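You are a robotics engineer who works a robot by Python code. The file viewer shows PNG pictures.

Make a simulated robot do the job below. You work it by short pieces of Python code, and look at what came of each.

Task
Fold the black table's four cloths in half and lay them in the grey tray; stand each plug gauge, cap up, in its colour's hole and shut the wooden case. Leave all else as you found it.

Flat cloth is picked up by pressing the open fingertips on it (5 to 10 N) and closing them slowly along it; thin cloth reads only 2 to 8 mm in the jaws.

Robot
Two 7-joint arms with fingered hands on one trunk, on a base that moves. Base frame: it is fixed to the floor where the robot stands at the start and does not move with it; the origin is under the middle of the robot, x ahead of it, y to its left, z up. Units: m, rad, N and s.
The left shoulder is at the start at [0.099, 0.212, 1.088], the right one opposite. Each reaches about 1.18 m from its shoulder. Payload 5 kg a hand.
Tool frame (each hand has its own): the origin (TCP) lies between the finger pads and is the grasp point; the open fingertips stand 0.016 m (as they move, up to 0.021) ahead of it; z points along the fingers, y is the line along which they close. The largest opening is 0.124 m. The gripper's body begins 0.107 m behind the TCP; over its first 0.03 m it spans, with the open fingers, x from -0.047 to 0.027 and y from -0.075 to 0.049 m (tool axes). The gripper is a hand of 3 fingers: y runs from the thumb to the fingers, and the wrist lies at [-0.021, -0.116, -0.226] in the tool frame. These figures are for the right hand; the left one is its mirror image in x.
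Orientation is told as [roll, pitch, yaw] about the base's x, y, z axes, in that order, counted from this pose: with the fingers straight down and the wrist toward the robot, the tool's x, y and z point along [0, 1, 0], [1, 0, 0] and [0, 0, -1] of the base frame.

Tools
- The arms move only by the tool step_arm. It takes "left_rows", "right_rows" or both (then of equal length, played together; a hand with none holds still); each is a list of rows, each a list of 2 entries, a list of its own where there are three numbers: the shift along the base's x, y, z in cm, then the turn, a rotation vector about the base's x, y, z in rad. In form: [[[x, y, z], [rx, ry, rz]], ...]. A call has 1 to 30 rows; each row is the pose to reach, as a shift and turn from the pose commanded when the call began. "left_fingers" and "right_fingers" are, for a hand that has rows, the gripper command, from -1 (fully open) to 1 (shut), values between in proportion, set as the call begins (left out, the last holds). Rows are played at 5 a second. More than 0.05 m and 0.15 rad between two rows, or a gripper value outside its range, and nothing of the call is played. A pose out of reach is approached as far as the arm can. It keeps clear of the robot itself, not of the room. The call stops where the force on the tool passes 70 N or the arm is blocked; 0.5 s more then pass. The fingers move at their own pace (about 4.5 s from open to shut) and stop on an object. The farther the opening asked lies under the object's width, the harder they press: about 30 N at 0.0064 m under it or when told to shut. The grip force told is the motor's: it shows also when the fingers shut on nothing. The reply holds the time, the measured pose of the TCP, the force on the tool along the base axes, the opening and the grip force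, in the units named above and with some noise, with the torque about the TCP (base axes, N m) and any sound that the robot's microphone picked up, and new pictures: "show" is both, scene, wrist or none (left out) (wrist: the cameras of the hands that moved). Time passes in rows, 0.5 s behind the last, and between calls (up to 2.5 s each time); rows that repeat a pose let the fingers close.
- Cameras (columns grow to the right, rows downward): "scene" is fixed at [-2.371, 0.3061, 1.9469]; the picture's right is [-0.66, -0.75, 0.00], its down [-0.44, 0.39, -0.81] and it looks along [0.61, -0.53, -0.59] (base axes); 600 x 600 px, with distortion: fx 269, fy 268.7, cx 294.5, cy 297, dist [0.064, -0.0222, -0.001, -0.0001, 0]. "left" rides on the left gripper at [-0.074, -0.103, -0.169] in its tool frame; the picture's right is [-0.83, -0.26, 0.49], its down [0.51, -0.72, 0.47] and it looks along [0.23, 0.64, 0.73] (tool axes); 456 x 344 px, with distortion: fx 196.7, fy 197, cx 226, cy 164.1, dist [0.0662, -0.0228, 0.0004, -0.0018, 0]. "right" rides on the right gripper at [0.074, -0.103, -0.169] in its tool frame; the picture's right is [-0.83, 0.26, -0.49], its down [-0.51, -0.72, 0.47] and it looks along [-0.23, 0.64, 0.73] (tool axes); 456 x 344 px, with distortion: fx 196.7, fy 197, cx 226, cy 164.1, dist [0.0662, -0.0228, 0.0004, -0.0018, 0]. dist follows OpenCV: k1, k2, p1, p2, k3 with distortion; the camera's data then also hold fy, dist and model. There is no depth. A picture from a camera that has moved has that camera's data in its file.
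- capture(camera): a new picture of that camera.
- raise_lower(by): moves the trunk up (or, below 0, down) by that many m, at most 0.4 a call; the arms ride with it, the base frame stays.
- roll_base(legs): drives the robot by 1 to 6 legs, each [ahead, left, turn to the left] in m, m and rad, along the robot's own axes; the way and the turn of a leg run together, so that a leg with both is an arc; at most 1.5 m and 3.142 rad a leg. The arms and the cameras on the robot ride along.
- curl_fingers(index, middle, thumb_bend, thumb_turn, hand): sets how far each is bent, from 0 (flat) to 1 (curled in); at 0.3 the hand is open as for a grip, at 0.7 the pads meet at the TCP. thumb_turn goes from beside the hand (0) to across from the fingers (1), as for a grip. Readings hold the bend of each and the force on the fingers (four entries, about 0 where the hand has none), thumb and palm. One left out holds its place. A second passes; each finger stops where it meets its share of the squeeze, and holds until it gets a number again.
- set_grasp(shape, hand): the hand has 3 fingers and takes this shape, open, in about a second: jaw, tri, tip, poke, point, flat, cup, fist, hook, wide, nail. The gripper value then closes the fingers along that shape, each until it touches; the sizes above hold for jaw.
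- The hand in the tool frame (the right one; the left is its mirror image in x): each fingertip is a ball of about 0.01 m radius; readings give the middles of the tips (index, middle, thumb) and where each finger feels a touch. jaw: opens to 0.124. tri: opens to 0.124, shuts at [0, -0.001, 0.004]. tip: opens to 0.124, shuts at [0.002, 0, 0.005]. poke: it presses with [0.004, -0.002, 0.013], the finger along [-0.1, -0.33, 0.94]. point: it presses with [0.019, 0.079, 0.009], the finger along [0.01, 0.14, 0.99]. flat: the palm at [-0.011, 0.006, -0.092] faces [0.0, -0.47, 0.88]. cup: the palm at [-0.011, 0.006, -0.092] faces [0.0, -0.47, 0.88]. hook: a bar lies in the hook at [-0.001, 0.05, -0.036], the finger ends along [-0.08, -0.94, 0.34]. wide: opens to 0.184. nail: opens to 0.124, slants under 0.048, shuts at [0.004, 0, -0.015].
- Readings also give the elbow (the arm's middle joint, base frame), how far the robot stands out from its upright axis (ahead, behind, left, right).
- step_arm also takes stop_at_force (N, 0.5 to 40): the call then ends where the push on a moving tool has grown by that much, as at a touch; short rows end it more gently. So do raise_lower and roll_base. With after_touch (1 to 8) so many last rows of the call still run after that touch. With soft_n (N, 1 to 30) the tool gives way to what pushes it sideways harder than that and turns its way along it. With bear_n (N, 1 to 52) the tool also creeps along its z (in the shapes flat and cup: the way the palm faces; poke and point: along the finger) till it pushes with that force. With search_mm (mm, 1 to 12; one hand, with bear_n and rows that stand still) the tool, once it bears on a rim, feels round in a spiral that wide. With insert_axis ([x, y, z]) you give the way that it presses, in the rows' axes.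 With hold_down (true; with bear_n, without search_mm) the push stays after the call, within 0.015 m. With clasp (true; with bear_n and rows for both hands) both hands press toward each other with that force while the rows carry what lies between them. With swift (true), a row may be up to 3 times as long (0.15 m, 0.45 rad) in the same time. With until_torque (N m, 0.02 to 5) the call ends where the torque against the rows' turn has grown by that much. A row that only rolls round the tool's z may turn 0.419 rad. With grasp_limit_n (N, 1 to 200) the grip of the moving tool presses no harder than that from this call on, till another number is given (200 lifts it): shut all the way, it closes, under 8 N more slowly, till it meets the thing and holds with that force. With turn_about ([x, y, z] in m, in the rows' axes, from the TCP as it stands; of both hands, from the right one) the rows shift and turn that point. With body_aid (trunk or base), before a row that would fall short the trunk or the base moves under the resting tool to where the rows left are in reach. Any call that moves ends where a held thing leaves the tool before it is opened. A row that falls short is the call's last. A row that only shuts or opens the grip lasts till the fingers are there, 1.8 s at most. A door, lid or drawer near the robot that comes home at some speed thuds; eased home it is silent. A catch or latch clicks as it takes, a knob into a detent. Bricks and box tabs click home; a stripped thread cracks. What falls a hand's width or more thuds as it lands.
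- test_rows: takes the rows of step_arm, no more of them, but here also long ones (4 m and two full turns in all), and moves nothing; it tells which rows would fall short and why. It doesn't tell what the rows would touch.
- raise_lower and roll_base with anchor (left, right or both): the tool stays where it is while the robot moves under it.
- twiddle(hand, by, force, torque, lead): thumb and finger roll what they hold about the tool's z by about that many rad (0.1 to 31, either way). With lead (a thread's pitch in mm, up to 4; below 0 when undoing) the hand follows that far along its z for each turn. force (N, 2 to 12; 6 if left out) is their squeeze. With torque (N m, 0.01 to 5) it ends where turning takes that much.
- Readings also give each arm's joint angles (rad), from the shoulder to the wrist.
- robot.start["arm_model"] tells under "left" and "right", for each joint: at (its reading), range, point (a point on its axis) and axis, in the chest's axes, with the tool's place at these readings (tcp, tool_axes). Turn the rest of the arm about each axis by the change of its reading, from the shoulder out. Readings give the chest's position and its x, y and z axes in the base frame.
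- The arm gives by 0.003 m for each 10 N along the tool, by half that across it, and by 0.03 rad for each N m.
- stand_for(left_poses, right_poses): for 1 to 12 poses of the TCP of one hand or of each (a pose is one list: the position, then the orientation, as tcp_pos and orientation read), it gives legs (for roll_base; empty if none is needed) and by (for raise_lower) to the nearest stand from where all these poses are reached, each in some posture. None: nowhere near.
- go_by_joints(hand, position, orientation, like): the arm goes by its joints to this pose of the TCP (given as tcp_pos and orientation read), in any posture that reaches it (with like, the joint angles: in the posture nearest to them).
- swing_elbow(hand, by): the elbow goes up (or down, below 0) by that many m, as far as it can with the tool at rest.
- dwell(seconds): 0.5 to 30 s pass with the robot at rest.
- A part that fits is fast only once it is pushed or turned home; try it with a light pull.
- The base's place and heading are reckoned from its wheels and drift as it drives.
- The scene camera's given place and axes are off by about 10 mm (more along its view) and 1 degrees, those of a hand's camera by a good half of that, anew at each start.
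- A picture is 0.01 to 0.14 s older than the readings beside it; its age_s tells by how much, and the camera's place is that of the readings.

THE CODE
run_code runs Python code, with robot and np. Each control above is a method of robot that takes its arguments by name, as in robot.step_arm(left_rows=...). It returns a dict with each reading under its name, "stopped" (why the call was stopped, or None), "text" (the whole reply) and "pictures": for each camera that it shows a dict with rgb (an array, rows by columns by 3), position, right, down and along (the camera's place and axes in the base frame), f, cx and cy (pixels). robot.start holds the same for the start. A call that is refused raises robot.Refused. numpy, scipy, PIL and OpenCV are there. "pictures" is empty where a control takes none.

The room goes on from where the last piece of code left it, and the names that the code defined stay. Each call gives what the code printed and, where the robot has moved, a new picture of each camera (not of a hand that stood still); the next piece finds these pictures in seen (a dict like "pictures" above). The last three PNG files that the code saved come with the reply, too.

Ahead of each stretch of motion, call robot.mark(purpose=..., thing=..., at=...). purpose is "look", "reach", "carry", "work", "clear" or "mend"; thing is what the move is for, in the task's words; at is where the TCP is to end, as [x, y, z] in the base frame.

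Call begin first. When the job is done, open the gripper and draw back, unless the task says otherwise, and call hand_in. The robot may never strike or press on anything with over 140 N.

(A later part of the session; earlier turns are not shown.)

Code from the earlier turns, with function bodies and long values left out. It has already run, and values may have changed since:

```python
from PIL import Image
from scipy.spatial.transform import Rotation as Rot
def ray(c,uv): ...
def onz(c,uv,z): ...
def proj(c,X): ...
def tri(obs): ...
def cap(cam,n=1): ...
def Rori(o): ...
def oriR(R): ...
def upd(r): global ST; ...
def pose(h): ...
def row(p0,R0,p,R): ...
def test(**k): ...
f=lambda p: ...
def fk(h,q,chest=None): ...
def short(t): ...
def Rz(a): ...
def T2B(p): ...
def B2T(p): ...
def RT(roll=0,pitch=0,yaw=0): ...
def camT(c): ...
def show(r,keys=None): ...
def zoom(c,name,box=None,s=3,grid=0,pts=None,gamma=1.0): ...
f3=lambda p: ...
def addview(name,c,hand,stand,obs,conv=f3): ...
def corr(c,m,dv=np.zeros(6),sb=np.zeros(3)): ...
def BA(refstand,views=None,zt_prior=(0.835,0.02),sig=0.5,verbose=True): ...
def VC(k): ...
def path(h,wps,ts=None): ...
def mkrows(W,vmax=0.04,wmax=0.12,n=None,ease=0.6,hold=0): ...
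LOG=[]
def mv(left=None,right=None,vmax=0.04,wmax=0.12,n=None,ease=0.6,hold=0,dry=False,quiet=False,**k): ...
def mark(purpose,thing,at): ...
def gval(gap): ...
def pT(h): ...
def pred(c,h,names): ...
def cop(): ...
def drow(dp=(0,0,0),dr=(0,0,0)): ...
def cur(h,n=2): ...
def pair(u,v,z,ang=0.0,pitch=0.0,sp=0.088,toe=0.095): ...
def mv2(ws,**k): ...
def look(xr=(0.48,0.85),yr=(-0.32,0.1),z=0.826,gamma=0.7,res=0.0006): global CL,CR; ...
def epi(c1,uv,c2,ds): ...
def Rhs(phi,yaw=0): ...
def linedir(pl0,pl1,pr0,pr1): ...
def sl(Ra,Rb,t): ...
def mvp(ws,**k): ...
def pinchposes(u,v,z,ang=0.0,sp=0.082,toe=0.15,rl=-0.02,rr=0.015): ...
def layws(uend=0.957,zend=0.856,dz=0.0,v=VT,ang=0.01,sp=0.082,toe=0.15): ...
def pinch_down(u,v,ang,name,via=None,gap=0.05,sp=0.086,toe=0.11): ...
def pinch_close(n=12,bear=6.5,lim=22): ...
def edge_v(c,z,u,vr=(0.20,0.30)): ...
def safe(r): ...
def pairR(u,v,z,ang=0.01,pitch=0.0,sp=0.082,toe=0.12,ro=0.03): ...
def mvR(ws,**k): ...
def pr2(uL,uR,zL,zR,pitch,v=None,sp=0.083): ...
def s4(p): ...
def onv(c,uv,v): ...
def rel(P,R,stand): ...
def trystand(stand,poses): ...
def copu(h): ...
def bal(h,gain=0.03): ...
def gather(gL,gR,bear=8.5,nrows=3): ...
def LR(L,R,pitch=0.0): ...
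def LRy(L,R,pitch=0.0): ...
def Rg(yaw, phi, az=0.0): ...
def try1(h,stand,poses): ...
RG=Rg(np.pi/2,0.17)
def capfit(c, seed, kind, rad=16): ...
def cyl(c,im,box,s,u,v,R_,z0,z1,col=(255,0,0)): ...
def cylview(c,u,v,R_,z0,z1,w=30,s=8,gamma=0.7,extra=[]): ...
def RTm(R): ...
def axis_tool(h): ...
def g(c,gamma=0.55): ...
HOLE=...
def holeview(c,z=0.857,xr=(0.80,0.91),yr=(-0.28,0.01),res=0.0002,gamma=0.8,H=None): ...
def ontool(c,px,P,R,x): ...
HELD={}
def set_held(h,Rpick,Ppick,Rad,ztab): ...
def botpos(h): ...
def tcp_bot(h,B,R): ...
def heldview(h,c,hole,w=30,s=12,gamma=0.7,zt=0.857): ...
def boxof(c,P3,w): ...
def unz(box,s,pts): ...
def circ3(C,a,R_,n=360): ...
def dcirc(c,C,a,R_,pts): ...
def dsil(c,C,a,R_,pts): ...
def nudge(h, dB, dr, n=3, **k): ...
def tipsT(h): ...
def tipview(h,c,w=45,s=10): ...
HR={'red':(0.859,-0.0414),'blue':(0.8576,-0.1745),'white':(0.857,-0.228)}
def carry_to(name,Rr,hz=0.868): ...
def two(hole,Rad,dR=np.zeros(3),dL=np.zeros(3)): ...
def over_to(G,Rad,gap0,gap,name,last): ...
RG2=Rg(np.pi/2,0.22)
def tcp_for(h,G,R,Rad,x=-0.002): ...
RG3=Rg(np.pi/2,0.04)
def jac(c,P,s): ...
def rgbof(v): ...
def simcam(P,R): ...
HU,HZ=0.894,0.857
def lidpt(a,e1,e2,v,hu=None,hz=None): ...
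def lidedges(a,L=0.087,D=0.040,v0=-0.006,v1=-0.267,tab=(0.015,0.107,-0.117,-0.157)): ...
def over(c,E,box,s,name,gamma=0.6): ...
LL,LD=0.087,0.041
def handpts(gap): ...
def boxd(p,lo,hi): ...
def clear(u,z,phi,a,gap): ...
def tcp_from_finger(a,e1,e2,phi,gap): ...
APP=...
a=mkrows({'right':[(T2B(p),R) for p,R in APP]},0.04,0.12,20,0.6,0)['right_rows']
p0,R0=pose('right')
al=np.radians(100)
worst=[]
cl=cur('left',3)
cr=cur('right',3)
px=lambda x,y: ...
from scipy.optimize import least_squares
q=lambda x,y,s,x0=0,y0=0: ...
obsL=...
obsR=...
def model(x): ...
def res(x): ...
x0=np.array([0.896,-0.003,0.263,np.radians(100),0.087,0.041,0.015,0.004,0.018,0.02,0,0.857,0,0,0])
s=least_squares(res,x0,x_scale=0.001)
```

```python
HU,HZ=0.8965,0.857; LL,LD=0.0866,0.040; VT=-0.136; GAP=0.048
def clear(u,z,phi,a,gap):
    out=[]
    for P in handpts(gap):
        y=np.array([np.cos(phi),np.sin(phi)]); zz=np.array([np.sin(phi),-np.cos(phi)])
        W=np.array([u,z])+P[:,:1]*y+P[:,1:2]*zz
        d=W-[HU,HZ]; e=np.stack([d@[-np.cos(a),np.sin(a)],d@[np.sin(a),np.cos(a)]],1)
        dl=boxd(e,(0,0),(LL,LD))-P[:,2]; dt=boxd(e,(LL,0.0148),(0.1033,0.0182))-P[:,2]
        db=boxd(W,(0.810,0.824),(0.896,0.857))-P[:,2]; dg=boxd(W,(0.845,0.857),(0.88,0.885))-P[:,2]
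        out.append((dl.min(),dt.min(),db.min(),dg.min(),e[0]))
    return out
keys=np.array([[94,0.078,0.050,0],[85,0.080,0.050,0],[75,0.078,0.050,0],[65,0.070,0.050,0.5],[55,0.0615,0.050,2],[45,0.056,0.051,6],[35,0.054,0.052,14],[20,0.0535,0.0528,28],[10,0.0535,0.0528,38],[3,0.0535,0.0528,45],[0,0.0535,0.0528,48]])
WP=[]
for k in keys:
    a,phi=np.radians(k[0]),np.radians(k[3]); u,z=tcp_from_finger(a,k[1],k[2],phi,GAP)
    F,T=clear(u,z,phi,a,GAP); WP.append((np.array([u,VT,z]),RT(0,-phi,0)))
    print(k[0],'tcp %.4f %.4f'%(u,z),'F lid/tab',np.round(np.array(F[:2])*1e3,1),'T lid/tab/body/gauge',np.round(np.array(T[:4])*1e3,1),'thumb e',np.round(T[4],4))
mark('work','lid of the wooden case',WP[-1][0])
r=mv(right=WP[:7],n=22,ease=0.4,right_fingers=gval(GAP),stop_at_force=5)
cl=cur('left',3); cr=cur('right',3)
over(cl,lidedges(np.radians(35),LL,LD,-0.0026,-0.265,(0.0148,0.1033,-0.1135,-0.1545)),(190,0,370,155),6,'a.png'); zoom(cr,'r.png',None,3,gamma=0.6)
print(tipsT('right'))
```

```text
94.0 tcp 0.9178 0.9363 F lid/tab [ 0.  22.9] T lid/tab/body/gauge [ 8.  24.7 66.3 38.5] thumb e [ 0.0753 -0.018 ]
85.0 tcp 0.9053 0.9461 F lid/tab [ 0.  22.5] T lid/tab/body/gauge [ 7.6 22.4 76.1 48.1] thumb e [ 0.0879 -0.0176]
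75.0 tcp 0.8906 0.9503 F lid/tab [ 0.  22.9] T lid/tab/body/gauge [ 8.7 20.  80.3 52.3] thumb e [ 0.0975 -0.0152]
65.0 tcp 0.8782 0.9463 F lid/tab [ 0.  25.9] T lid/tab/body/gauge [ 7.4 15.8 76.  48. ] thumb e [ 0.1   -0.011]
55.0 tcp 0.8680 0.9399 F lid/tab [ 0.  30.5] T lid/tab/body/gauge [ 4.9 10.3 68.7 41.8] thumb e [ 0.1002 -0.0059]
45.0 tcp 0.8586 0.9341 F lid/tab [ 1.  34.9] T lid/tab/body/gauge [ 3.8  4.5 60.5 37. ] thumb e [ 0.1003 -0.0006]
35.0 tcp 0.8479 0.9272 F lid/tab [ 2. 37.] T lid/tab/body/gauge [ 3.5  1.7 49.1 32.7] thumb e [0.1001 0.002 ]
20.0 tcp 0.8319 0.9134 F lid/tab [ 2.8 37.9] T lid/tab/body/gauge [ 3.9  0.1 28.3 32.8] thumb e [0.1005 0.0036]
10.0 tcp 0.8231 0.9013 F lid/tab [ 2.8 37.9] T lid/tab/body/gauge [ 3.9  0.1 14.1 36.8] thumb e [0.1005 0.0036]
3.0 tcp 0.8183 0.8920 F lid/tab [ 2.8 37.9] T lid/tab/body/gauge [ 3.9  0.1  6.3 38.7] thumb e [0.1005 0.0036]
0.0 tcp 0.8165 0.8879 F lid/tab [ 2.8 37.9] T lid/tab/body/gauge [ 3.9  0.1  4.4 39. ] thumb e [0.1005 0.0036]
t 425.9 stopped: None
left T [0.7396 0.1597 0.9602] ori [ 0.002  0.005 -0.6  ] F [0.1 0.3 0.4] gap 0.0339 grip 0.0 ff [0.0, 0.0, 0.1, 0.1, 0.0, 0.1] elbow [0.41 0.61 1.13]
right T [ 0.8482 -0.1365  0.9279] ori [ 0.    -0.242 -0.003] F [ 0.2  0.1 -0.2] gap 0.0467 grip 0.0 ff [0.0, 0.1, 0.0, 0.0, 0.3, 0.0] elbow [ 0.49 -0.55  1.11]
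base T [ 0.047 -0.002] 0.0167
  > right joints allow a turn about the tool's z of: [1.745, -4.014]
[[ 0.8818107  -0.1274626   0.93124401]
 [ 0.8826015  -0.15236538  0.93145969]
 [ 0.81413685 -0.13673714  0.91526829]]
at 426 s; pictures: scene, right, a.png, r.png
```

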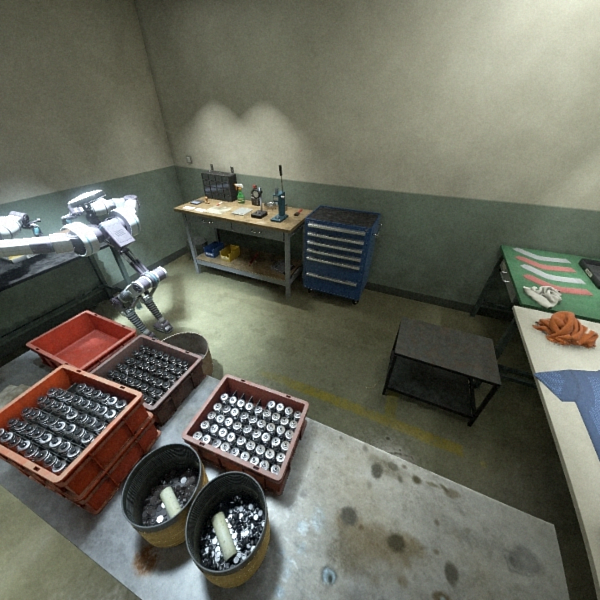

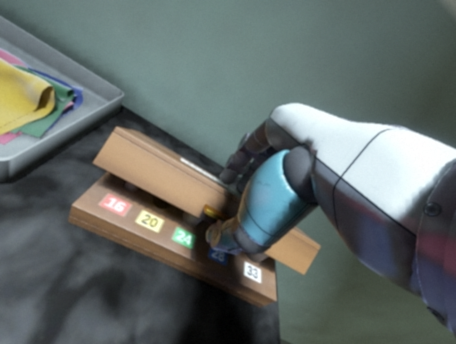

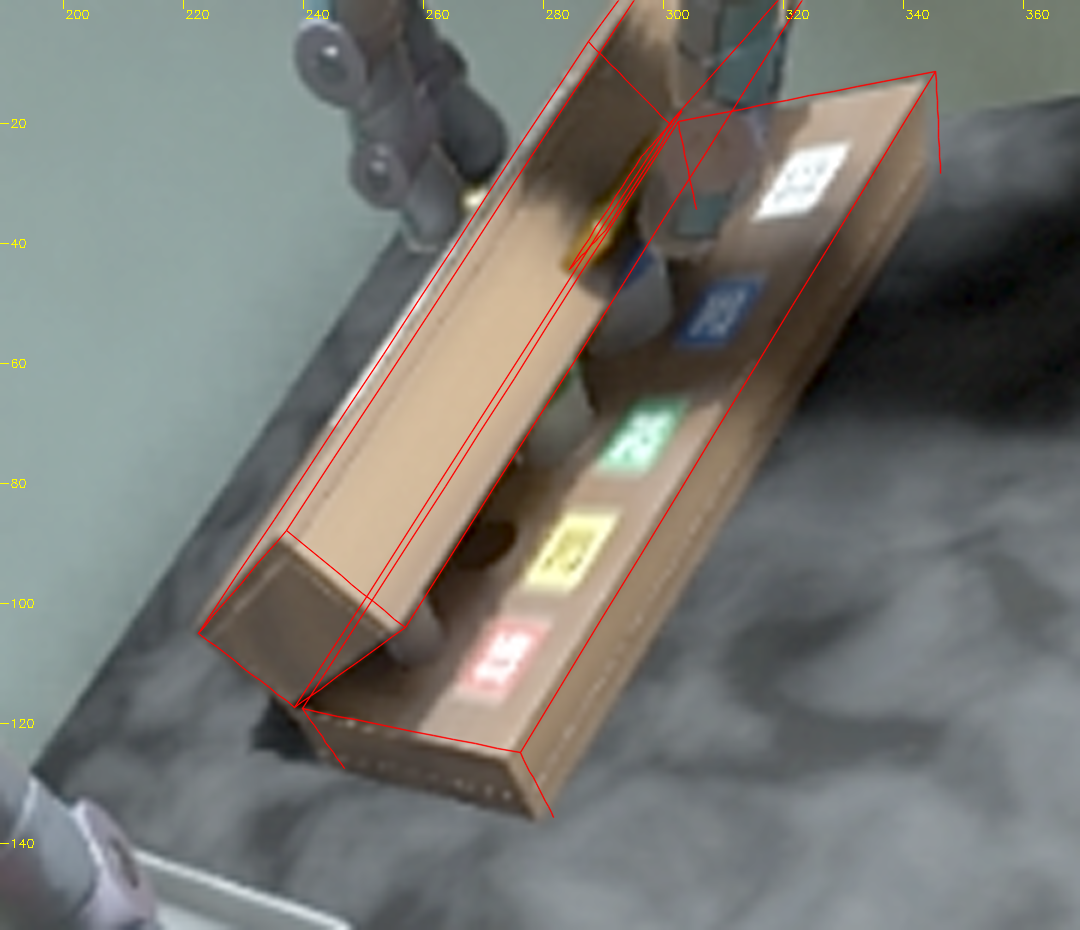

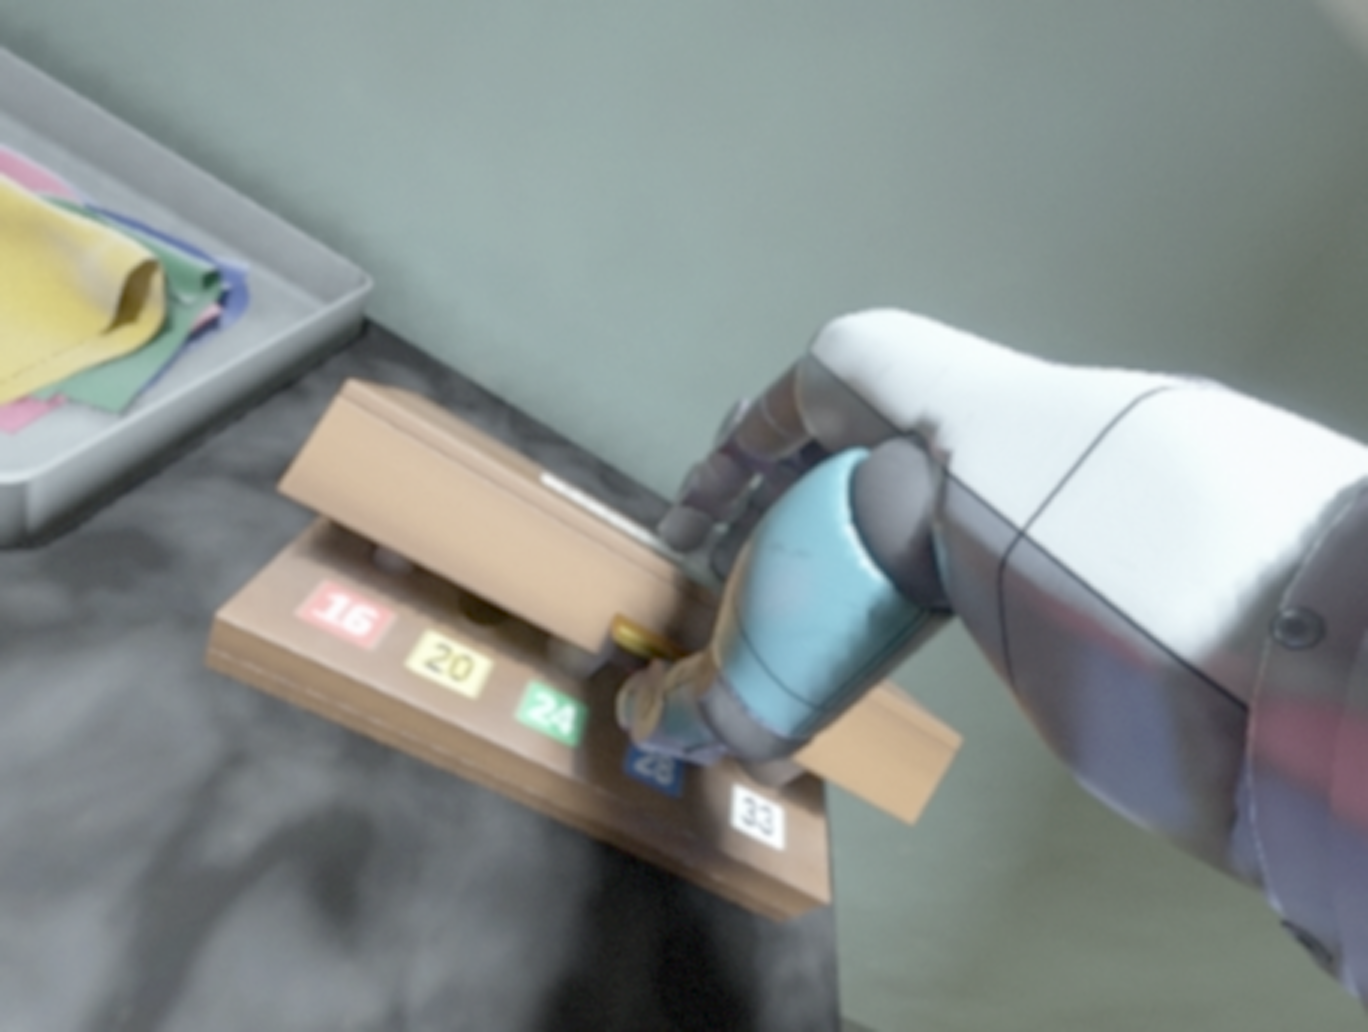

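```python
W2=WP[7:]+[(WP[-1][0]+np.array([-0.001,0,-0.005]),WP[-1][1])]
mark('work','lid of the wooden case',W2[-1][0])
r=mv(right=W2,n=16,ease=0.7,stop_at_force=6)
print(r['text'][-700:])
cl=cur('left',3); cr=cur('right',3)
zoom(cl,'a.png',(190,0,370,155),6,gamma=0.6); zoom(cr,'r.png',None,3,gamma=0.6)
print(tipsT('right'))
```

```text
t 429.5 stopped: None
left T [0.7393 0.1598 0.9605] ori [ 0.002  0.005 -0.6  ] F [0.4 0.2 0. ] gap 0.0339 grip 0.1 ff [0.0, 0.0, 0.0, 0.1, 0.0, 0.1] elbow [0.41 0.61 1.13]
right T [ 0.8157 -0.1356  0.8843] ori [-0.    -0.841 -0.   ] F [ 1.7 -0.1  4.4] gap 0.0467 grip 0.1 ff [0.7, 2.1, 0.0, 0.0, 0.1, 0.0] elbow [ 0.45 -0.58  1.03]
base T [ 0.047 -0.002] 0.0167
  > right joints allow a turn about the tool's z of: [0.873, -1.571]
  > heard: thud
ht_bend: [0.54, 0.54, 0.56, 1.0]
right_finger forces: [0.7, 2.1, 0.0, 0.0, 0.1, 0.0]
right_fingertips: [[0.0091, 0.0334, 0.0048], [-0.0162, 0.0351, 0.0052], [0.0009, -0.035, 0.0045]]
right_touch: [[0.0094, 0.0279, 0.0119], [-0.0193, 0.0316, 0.0147], -]
right_joint angles: [2.028, 0.963, -1.728, 2.293, -0.222, -1.372, 1.714]
right_elbow: [0.6561, -0.3309, 1.027]
right joints allow a turn about the tool's z of: [0.873, -1.571]
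trunk travel left (down, up): [-0.275, 0.289]
robot x, y, heading: [0.0434, 0.0184, 0.453]
stands out: [0.81, 0.3, 0.68, 0.66]
chest position: [0.1175, 0.055, 1.0969]
chest axes: [[0.7242, 0.3561, -0.5906], [-0.4413, 0.8974, -0.0001], [0.5299, 0.2606, 0.807]]
heard: thud
[[ 0.8415504  -0.12654723  0.90599312]
 [ 0.84297354 -0.1518477   0.90699346]
 [ 0.79572059 -0.134732    0.85521391]]
at 430 s; pictures: scene, right, a.png, r.png
```

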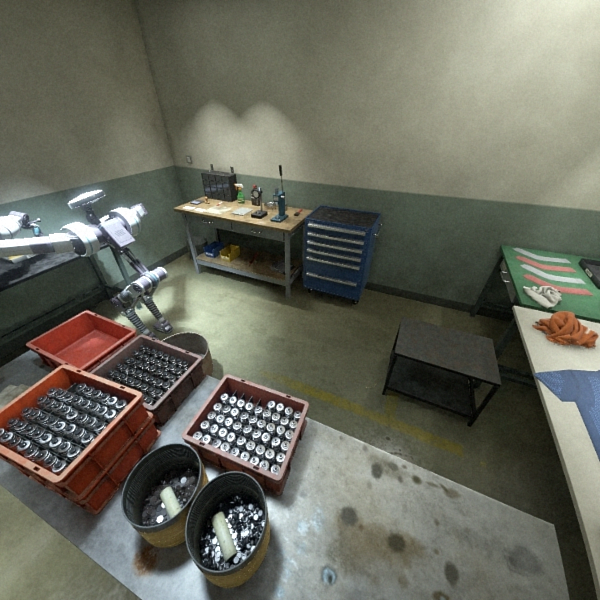

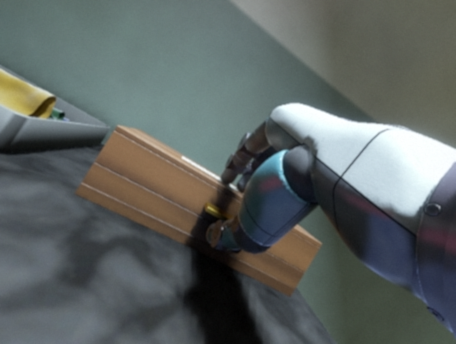

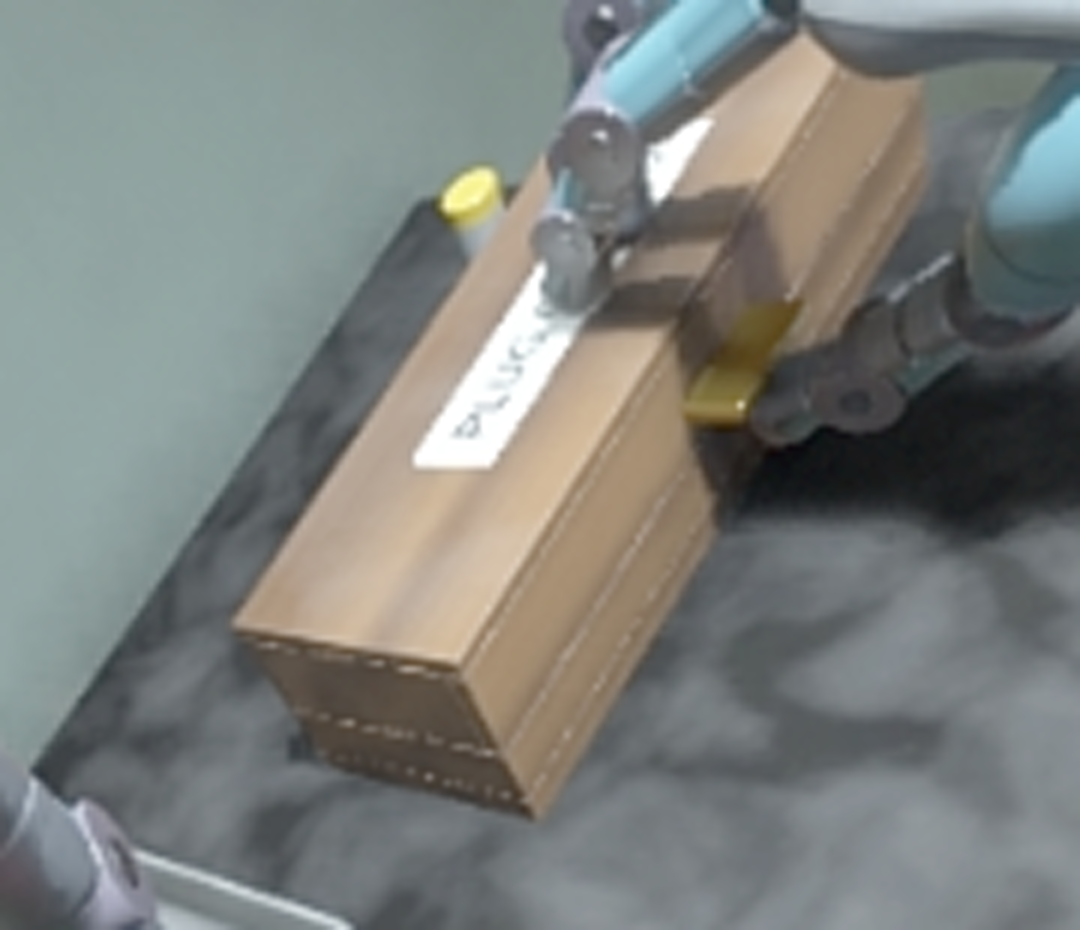

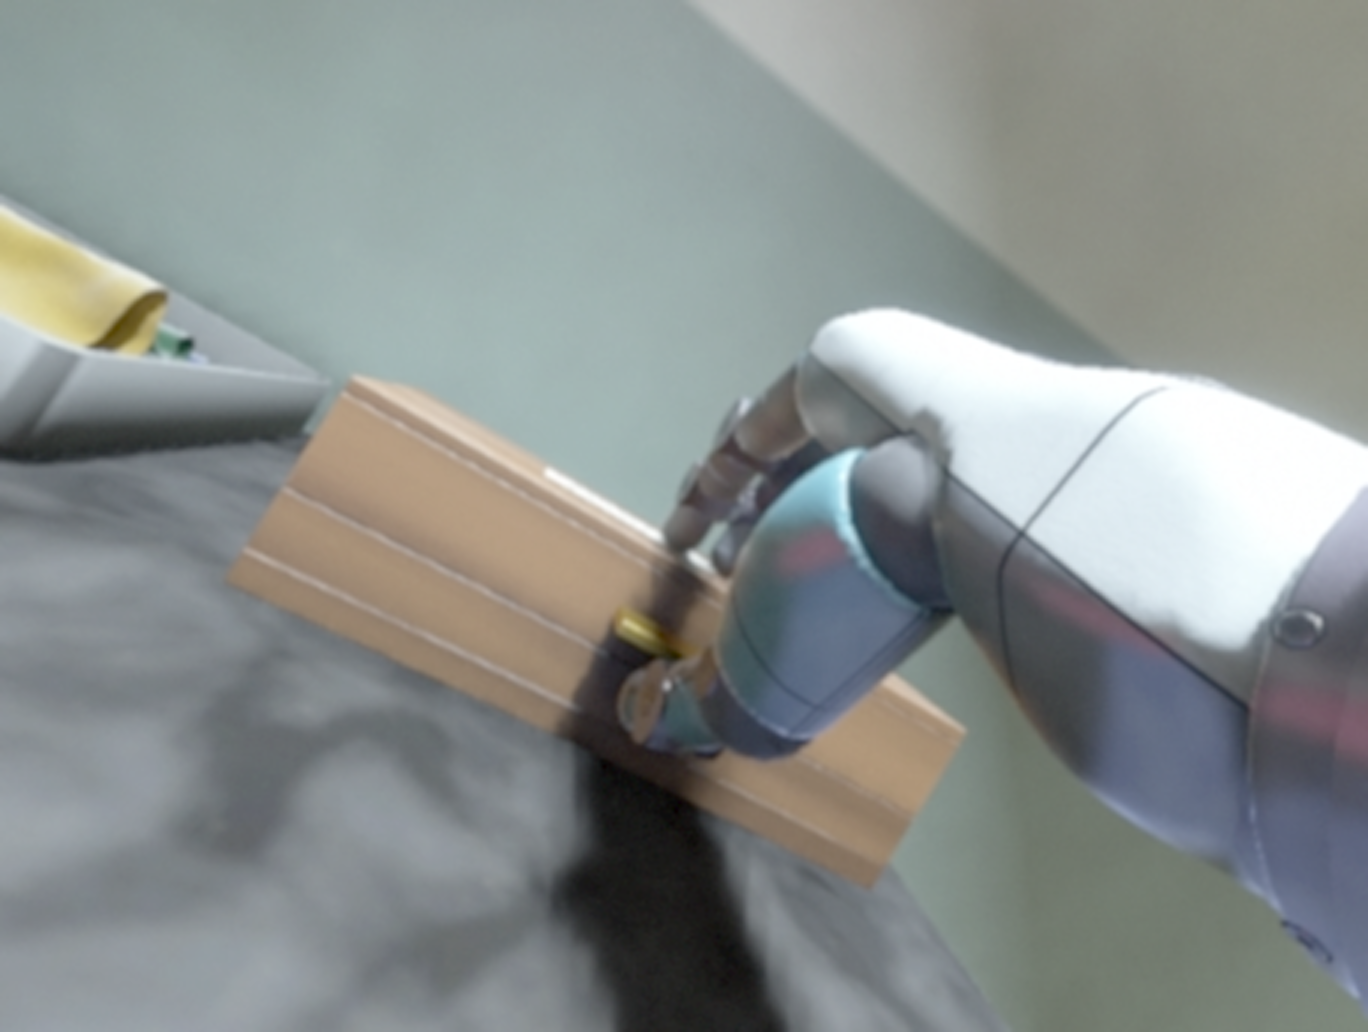

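```python
cl=cur('left',6); zoom(cl,'a.png',(250,15,290,55),20,grid=5,gamma=0.7); zoom(cl,'l.png',None,3,gamma=0.6)
for z in (0.872,0.874,0.876): print(z,onz(cl,q(471,192,6,190),z))
print('table corner',onz(cl,q(420,200,6,190),0.824))
```

```text
0.872 [ 0.95207077 -0.2240398   0.872     ]
0.874 [ 0.94940385 -0.22097834  0.874     ]
0.876 [ 0.94673693 -0.21791687  0.876     ]
table corner [ 1.04536291 -0.29796459  0.824     ]
at 430 s; pictures: a.png, l.png
```

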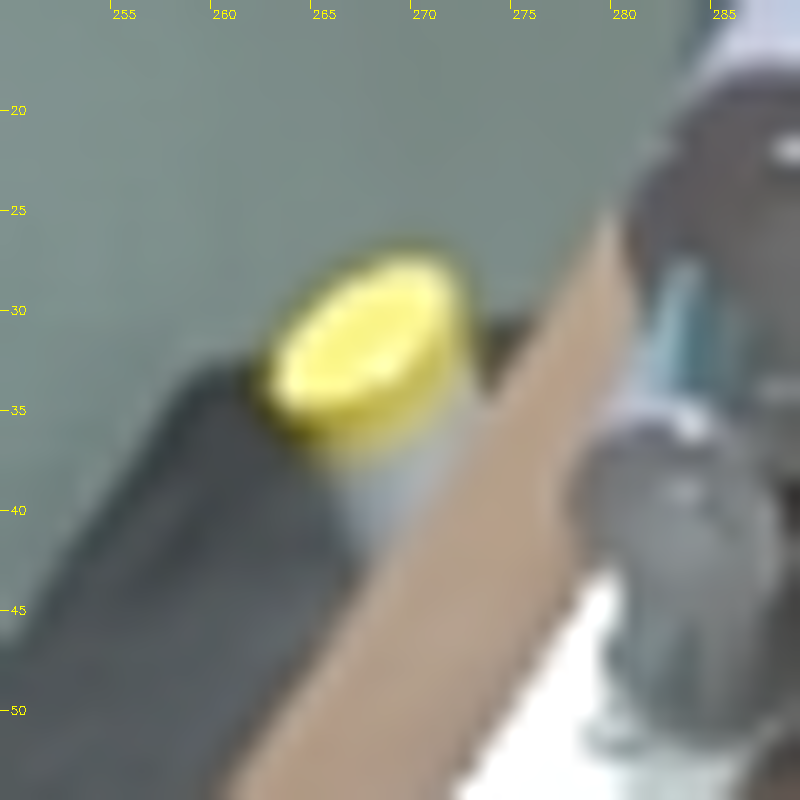

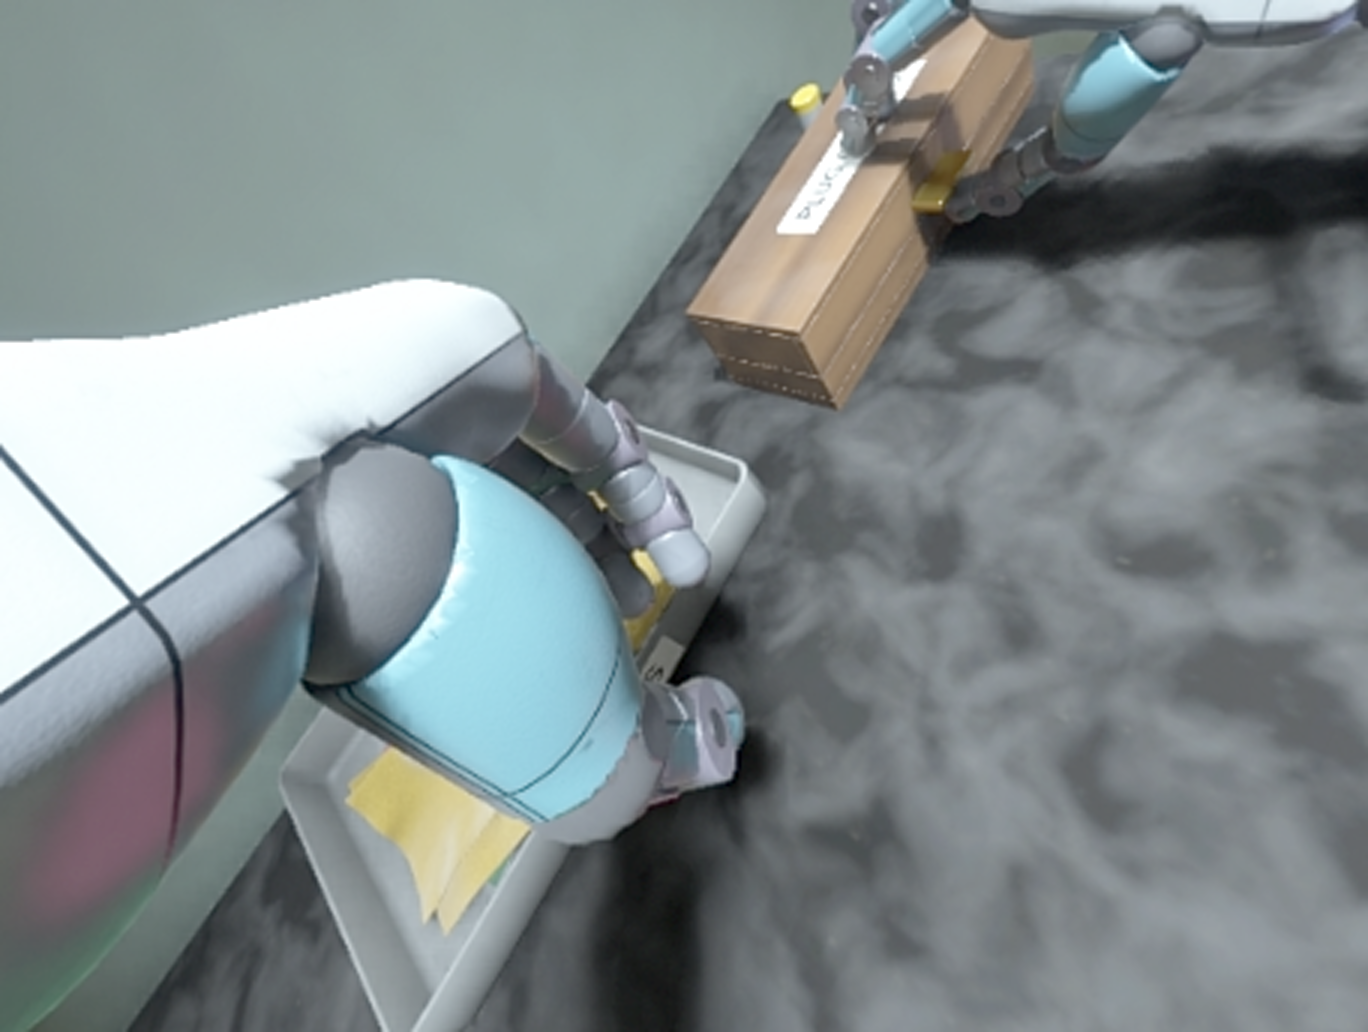

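```python
print('HOLE',HOLE); print('HR',HR); print('HELD',HELD)
for n_,R_ in (('RG',RG),('RG2',RG2),('RG3',RG3)):
    z_=RTm(R_)[:,2]; print(n_,np.round(RTm(R_),3).tolist(),'lean',np.arctan2(z_[0],-z_[2]))
for r in LOG[-32:]:
    print(round(r['t'],1),np.round(B2T(r['right_tcp_pos']),4),'gap',r['right_finger_gap'],'grip',r['right_gripper_force'],'F',r['right_ft_force'],r.get('right_touch'),r['stopped'])
```

```text
HOLE {'red': (0.8627, -0.0337, 0.008), 'yellow': (0.8623, -0.0751, 0.01), 'green': (0.8622, -0.1205, 0.012), 'blue': (0.8619, -0.1693, 0.014), 'white': (0.8603, -0.2237, 0.0165)}
HR {'red': (0.8626, -0.0372), 'blue': (0.8615, -0.1715), 'white': (0.8596, -0.2262)}
HELD {'left': {'c': array([ 0.00667697, -0.00036577,  0.00456667]), 'up': array([ 0.1514153 ,  0.001     , -0.98846973]), 'bot': array([ 0.00093884, -0.00040367,  0.04202633]), 'R': 0.012}, 'right': {'c': array([-0.00607661,  0.00181433,  0.0041    ]), 'up': array([-0.03599222,  0.        , -0.99935207]), 'bot': array([-0.00478732,  0.00181433,  0.03989816]), 'R': 0.0165}}
RG [[-0.986, 0.0, 0.169], [0.0, 1.0, 0.0], [-0.169, 0.0, -0.986]] lean 0.17000000000000004
RG2 [[-0.976, 0.0, 0.218], [0.0, 1.0, -0.0], [-0.218, 0.0, -0.976]] lean 0.22000000000000006
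RG3 [[-0.999, 0.0, 0.04], [0.0, 1.0, 0.0], [-0.04, 0.0, -0.999]] lean 0.04000000000000001
278.2 [0.9299 0.1466 0.877 ] gap 0.0082 grip 14.9 F [-0.2, 0.4, -0.3] None None
279.6 [0.9468 0.1375 0.8716] gap 0.0306 grip 0.1 F [-0.1, 0.4, -0.6] None None
282.5 [0.8998 0.1557 0.9607] gap 0.0262 grip 0.1 F [0.2, 0.7, -0.4] None None
286.8 [0.6683 0.6285 0.9602] gap 0.0682 grip 0.0 F [0.1, 0.2, -0.2] None None
288.9 [0.6679 0.6221 0.8461] gap 0.0682 grip 0.0 F [-0.3, 0.4, -0.2] None None
298.7 [0.6977 0.6241 0.8403] gap 0.037 grip 0.0 F [-0.5, 0.5, -0.2] None None
320.6 [0.6976 0.6138 0.9953] gap 0.0 grip 14.4 F [-0.2, 0.7, -0.3] None None
325.9 [0.7551 0.1484 1.0196] gap 0.0 grip 15.0 F [-0.5, 0.5, -0.4] None None
330.1 [0.9348 0.1478 0.8915] gap 0.0 grip 14.9 F [-0.3, 0.6, -0.2] None None
331.9 [0.8591 0.1489 0.9487] gap 0.0 grip 15.2 F [-0.6, 0.6, -0.3] None None
334.3 [0.9132 0.1464 0.8862] gap 0.0 grip 14.8 F [-0.2, 0.6, 0.0] None None
335.8 [0.926  0.1465 0.8766] gap 0.0298 grip 0.0 F [-0.3, 0.3, 0.0] None None
337.3 [0.9095 0.1354 0.9307] gap 0.0298 grip 0.2 F [0.2, 0.9, 0.1] None None
339.3 [0.8703 0.1149 0.9993] gap 0.0298 grip 0.1 F [-0.1, 0.8, -0.3] None None
342.9 [9.1480e-01 1.0000e-04 1.0353e+00] gap 0.031 grip 0.0 F [-0.3, 0.7, -0.1] None None
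344.2 [9.1470e-01 2.0000e-04 1.0358e+00] gap 0.031 grip 0.0 F [-0.2, 0.4, 0.0] None None
349.5 [0.9149 0.     1.0351] gap 0.031 grip 0.0 F [0.1, 0.6, 0.1] None None
355.3 [ 0.9878 -0.2486  1.0278] gap 0.031 grip 0.1 F [0.0, 0.7, 0.3] None None
362.9 [ 1.0004 -0.2498  0.9197] gap 0.0282 grip 0.0 F [-0.1, 0.4, -0.1] None None
364.0 [ 1.0029 -0.2506  0.8647] gap 0.0266 grip 0.0 F [0.1, 0.6, 0.2] None None
369.7 [ 0.8522 -0.0446  0.9084] gap 0.0026 grip 12.4 F [0.2, 0.6, -0.5] [[0.0025, 0.0052, 0.0046], [-0.0115, 0.0093, 0.0059], [-0.004, -0.005, 0.0041]] None
378.2 [ 1.002  -0.0919  0.9203] gap 0.0387 grip 0.1 F [0.1, 0.4, 0.1] None None
380.9 [ 1.0066 -0.0892  0.8654] gap 0.0387 grip 0.1 F [0.1, 0.6, 0.2] None None
386.1 [ 1.0167 -0.0894  0.8646] gap 0.0394 grip 0.0 F [0.4, 0.5, -0.1] None None
389.0 [ 1.0148 -0.089   0.8795] gap 0.023 grip 7.1 F [0.2, 0.5, -2.0] [[0.0039, 0.0132, 0.0046], [-0.0117, 0.0127, 0.0039], [0.0002, -0.0109, 0.0034]] None
393.6 [ 0.8566 -0.1751  0.9076] gap 0.0202 grip 7.9 F [0.4, 0.4, -2.0] [[0.0049, 0.0121, 0.0067], [-0.0119, 0.0127, 0.004], [-0.0016, -0.0123, 0.0034]] None
400.2 [ 0.9913 -0.1652  0.9224] gap 0.0458 grip 0.0 F [0.0, 0.1, -0.2] None None
403.1 [ 0.9884 -0.163   0.8637] gap 0.0458 grip 0.1 F [-0.5, 0.3, 0.2] None None
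410.2 [ 0.8534 -0.229   0.9083] gap 0.0243 grip 13.5 F [-0.2, 0.3, -2.8] [[0.0039, 0.0147, 0.0054], [-0.0115, 0.016, 0.0044], [-0.0006, -0.0158, 0.0027]] None
420.4 [ 0.9267 -0.1369  0.9323] gap 0.0621 grip 0.0 F [-0.5, 0.1, -0.4] None None
425.9 [ 0.8482 -0.1365  0.9279] gap 0.0467 grip 0.0 F [0.1, 0.2, -0.2] None None
429.5 [ 0.8157 -0.1356  0.8843] gap 0.0467 grip 0.1 F [1.6, 0.6, 4.4] [[0.0094, 0.0279, 0.0119], [-0.0193, 0.0316, 0.0147], None] None
at 430 s; pictures: none, as the robot has not moved
```

```python
GY=np.array([0.951,-0.223,0.865]); RY=Rg(np.pi/2,0.14)
PY=tcp_for('right',GY,RY,0.010); print(PY)
p0=pT('right'); R0=pose('right')[1]
ws=[(np.array([0.798,-0.136,0.892]),R0),(np.array([0.791,-0.141,0.922]),Rg(0.06,0.74)),(np.array([0.835,-0.172,0.962]),Rg(0.6,0.47)),(np.array([0.920,-0.212,0.955]),Rg(1.35,0.2)),(PY+[-0.003,0,0.050],RY)]
a=mkrows({'right':[(T2B(p),R) for p,R in ws]},0.035,0.12,None,0.6,0)['right_rows']; print(len(a))
pb,Rb=pose('right'); worst=[]
for sh,rv in a:
    p=B2T(pb+np.array(sh)/100); R=RTm(Rot.from_rotvec(rv).as_matrix()@Rb)
    t=np.array([[0.009,0.034,0.005],[-0.016,0.034,0.005],[0,-0.034,0.003],[0,-0.048,-0.021]])@R.T+p
    c1=(boxd(t[:,[0,2]],(0.810,0.824),(0.8965,0.897))-0.01); c2=(boxd(t[:,[0,2]],(0.793,0.872),(0.81,0.875))-0.01)
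    print(np.round(p,3),np.round(c1*1e3,1),np.round(c2[2:]*1e3,1))
mv(right=ws,vmax=0.035,dry=True)
print(test(right=[(T2B(p),R) for p,R in ws+[(PY,RY),(PY+[0,0,0.05],RY),(np.array([0.95,-0.27,1.0]),RY)]]))
```

```text
[ 0.9484614  -0.225       0.86868178]
20
[ 0.8   -0.136  0.89 ] [ 4.8  4.8 20.  47.2] [ 6.2 30.4]
[ 0.794 -0.138  0.903] [17.5 17.8 27.  54.1] [10.1 37.7]
[ 0.791 -0.141  0.922] [33.7 34.7 32.  59. ] [23.1 49.6]
[ 0.792 -0.144  0.931] [41.5 43.5 33.7 61.3] [31.2 56.4]
[ 0.796 -0.148  0.941] [48.9 51.9 34.6 62.2] [38.6 62.1]
[ 0.803 -0.154  0.949] [55.1 59.2 35.  61.7] [45.5 66.8]
[ 0.813 -0.16   0.956] [59.5 64.6 35.7 60.5] [52.3 71. ]
[ 0.825 -0.167  0.961] [61.6 67.4 37.5 59.5] [58.4 74.8]
[ 0.836 -0.172  0.962] [60.8 67.2 39.7 58.6] [61.8 78. ]
[ 0.847 -0.178  0.962] [58.6 65.3 41.5 59.1] [64.9 80.9]
[ 0.859 -0.183  0.961] [56.2 63.1 42.9 61.5] [70.2 84.1]
[ 0.871 -0.189  0.961] [53.7 60.8 44.  63.6] [77.4 89.4]
[ 0.884 -0.195  0.96 ] [51.1 60.  44.6 65.2] [86.2 96.8]
[ 0.896 -0.2    0.959] [48.8 60.4 44.8 66.3] [ 95.8 105.6]
[ 0.907 -0.206  0.957] [47.7 61.8 44.5 66.7] [105.8 115. ]
[ 0.917 -0.211  0.955] [47.6 63.8 45.4 66.8] [115.3 124.5]
[ 0.926 -0.215  0.951] [45.6 63.9 45.7 65.3] [122.4 131.3]
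[ 0.934 -0.219  0.939] [39.1 60.3 42.2 58.9] [125.7 133.4]
[ 0.941 -0.222  0.927] [34.6 58.2 41.  54.1] [128.7 135.1]
[ 0.945 -0.225  0.919] [33.6 58.2 42.8 52.6] [131.8 137.4]
20 rows every row is in reach
every row is in reach
right fingertips at the last pose, as now bent (base frame): [[0.953, 0.184, 0.992], [0.975, 0.195, 0.995], [0.99, 0.125, 0.994]]
at 430 s; pictures: scene
```

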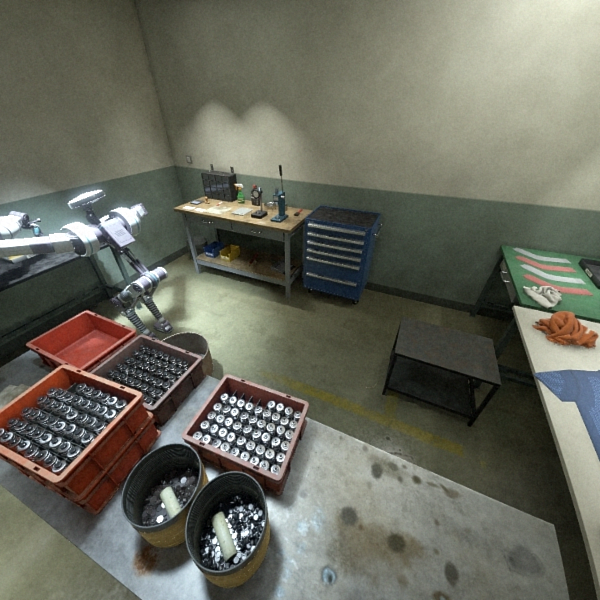

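```python
mark('reach','yellow plug gauge',PY)
r=mv(right=ws,vmax=0.035)
cl=cur('left',4); cr=cur('right',4)
zoom(cr,'r.png',None,3,gamma=0.6)
Image.fromarray(np.hstack([cylview(cr,0.951,-0.223,0.011,0.824,0.874,w=32,s=10),cylview(cl,0.951,-0.223,0.011,0.824,0.874,w=32,s=10)])).save('a.png')
zoom(cl,'l.png',(170,0,370,155),5,gamma=0.6)
```

```text
t 434.0 stopped: None
left T [0.7396 0.1597 0.9601] ori [ 0.002  0.005 -0.6  ] F [-0.1  0.   0.5] gap 0.0339 grip 0.1 ff [0.0, 0.0, 0.1, 0.0, 0.0, 0.0] elbow [0.41 0.61 1.13]
right T [ 0.9452 -0.2252  0.9168] ori [-0.141 -0.004  1.575] F [0.2 0.7 0.5] gap 0.0456 grip 0.0 ff [0.0, 0.1, 0.0, 0.1, 0.0, 0.0] elbow [ 0.52 -0.51  1.13]
base T [ 0.047 -0.002] 0.0167
  > right joints allow a turn about the tool's z of: [4.014, -1.92]
at 434 s; pictures: scene, right, r.png, a.png, l.png
```

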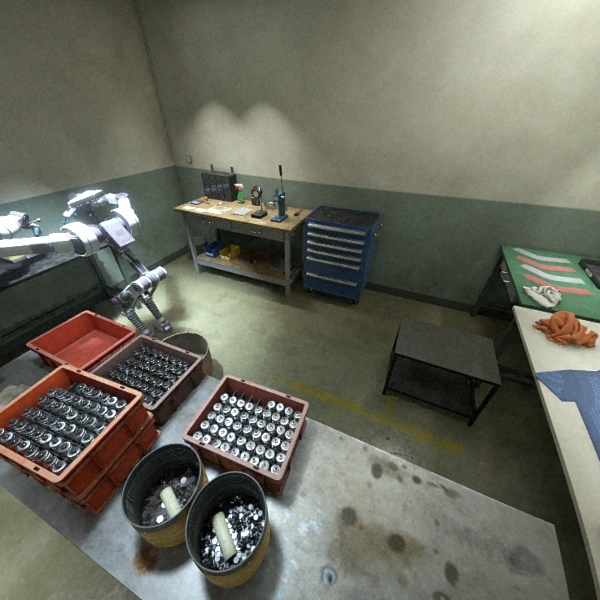

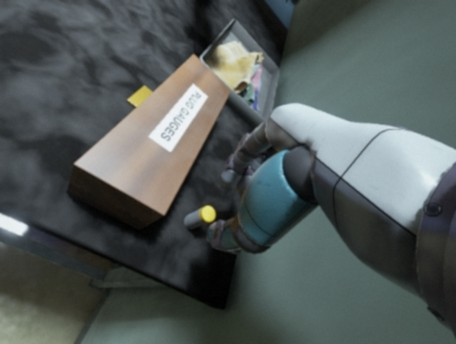

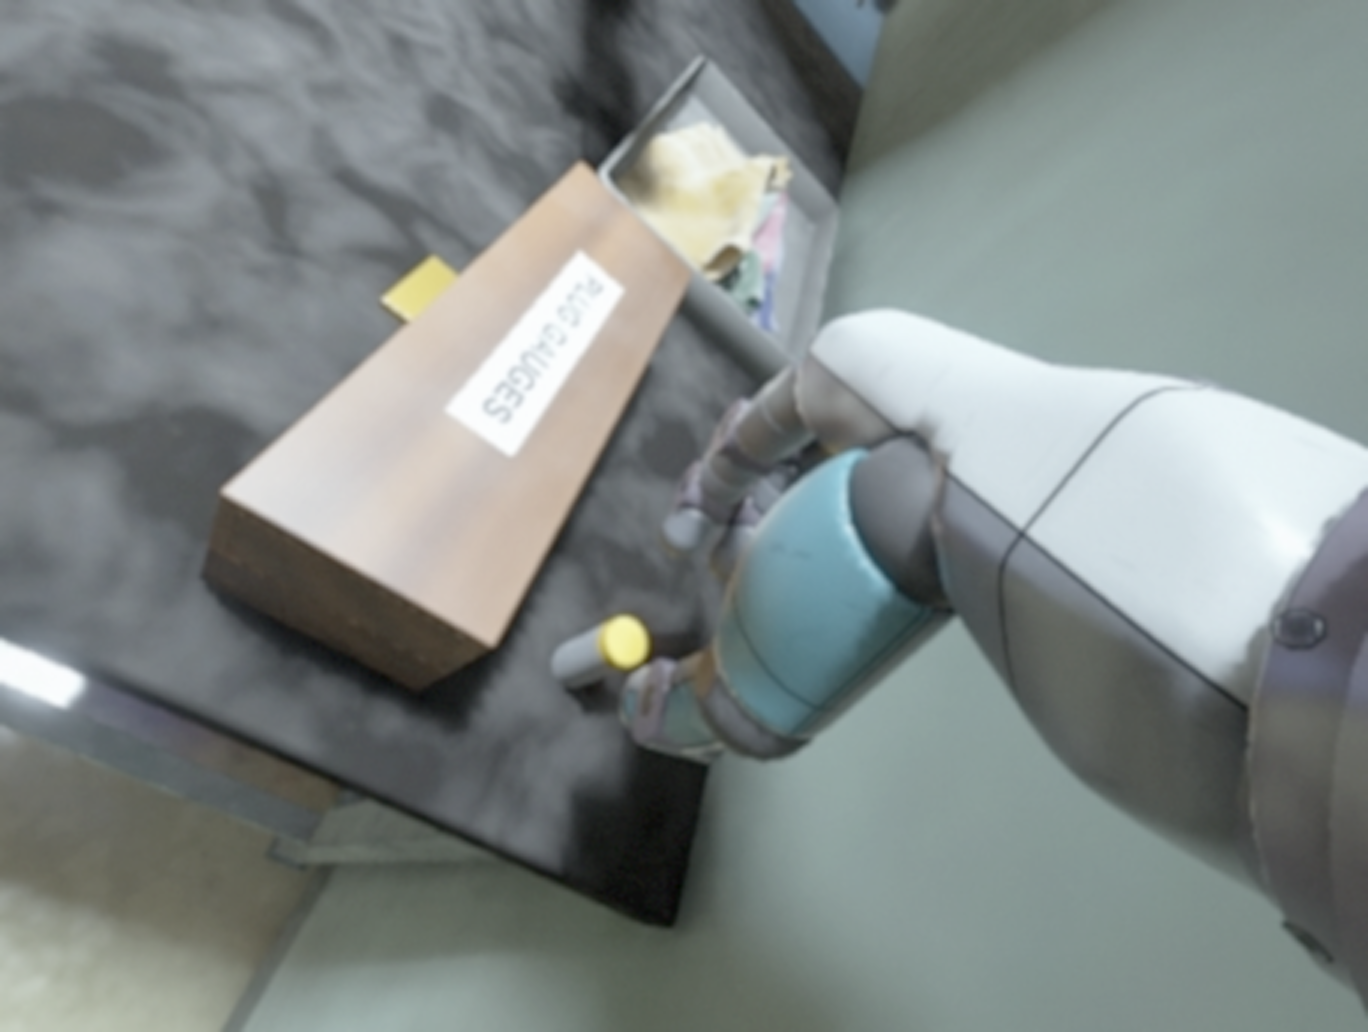

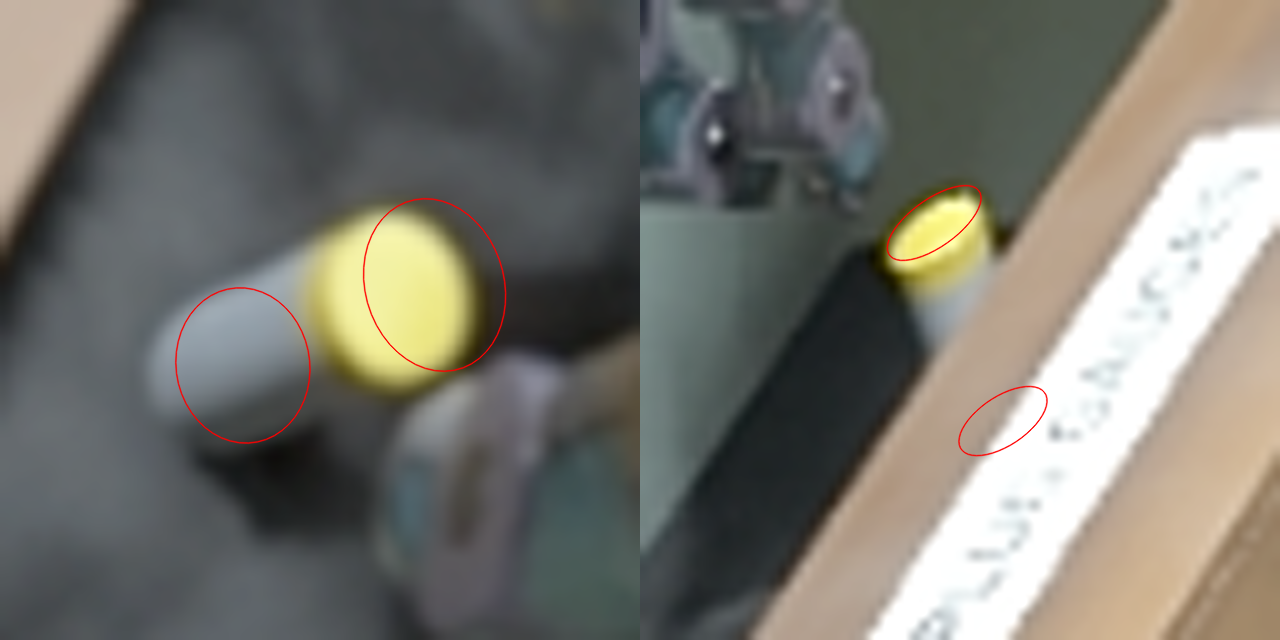

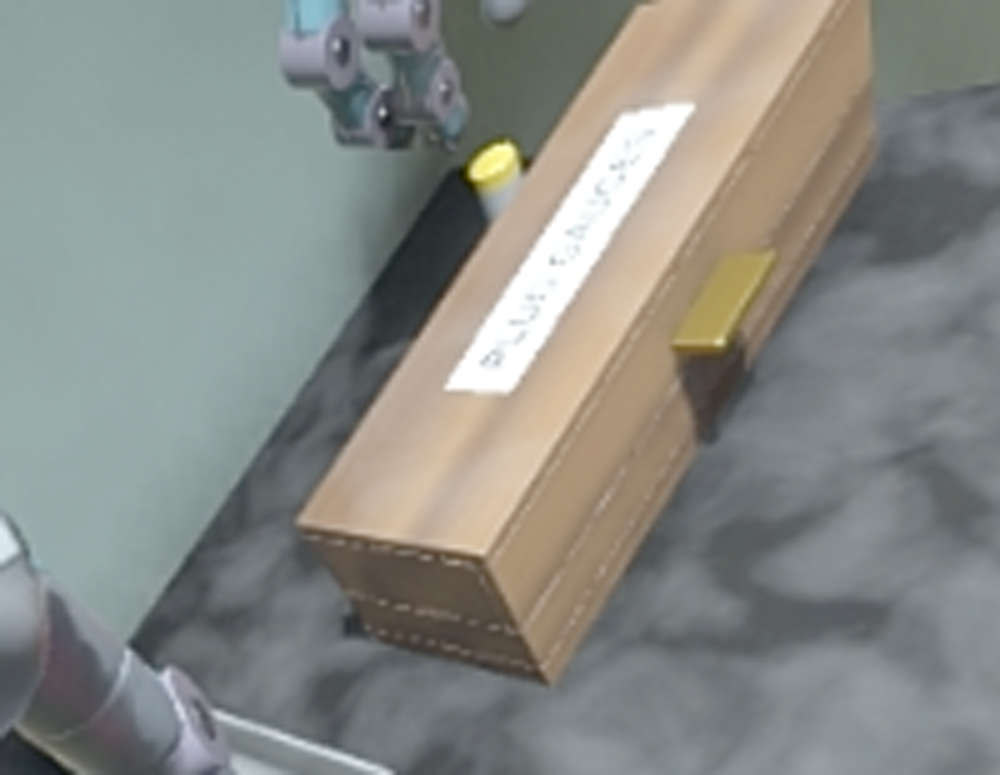

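```python
p=proj(cr,np.array([[0.951,-0.223,0.849]]))[0]; x,y=int(p[0]),int(p[1]); bx=(x-32,y-32)
top=q(403,293,10,*bx); print(onz(cr,top,0.874), onz(cr,q(212,378,10,*bx),0.824))
Image.fromarray(np.hstack([cylview(cr,0.9472,-0.2245,0.0108,0.824,0.874,w=26,s=12),cylview(cr,0.9472,-0.2245,0.010,0.824,0.867,w=26,s=12)])).save('a.png')
Image.fromarray(tipview('right',cr,w=50,s=8)).save('b.png')
print('lid top corners',onz(cr,px(221,490),0.897),onz(cr,px(497,645),0.897),onz(cr,px(585,160),0.897))
```

```text
[ 0.94709134 -0.22667752  0.874     ] [ 0.94729392 -0.22724549  0.824     ]
lid top corners [ 0.80624238 -0.26485138  0.897     ] [ 0.89269878 -0.26505792  0.897     ] [ 0.8098469  -0.00531787  0.897     ]
at 434 s; pictures: a.png, b.png
```

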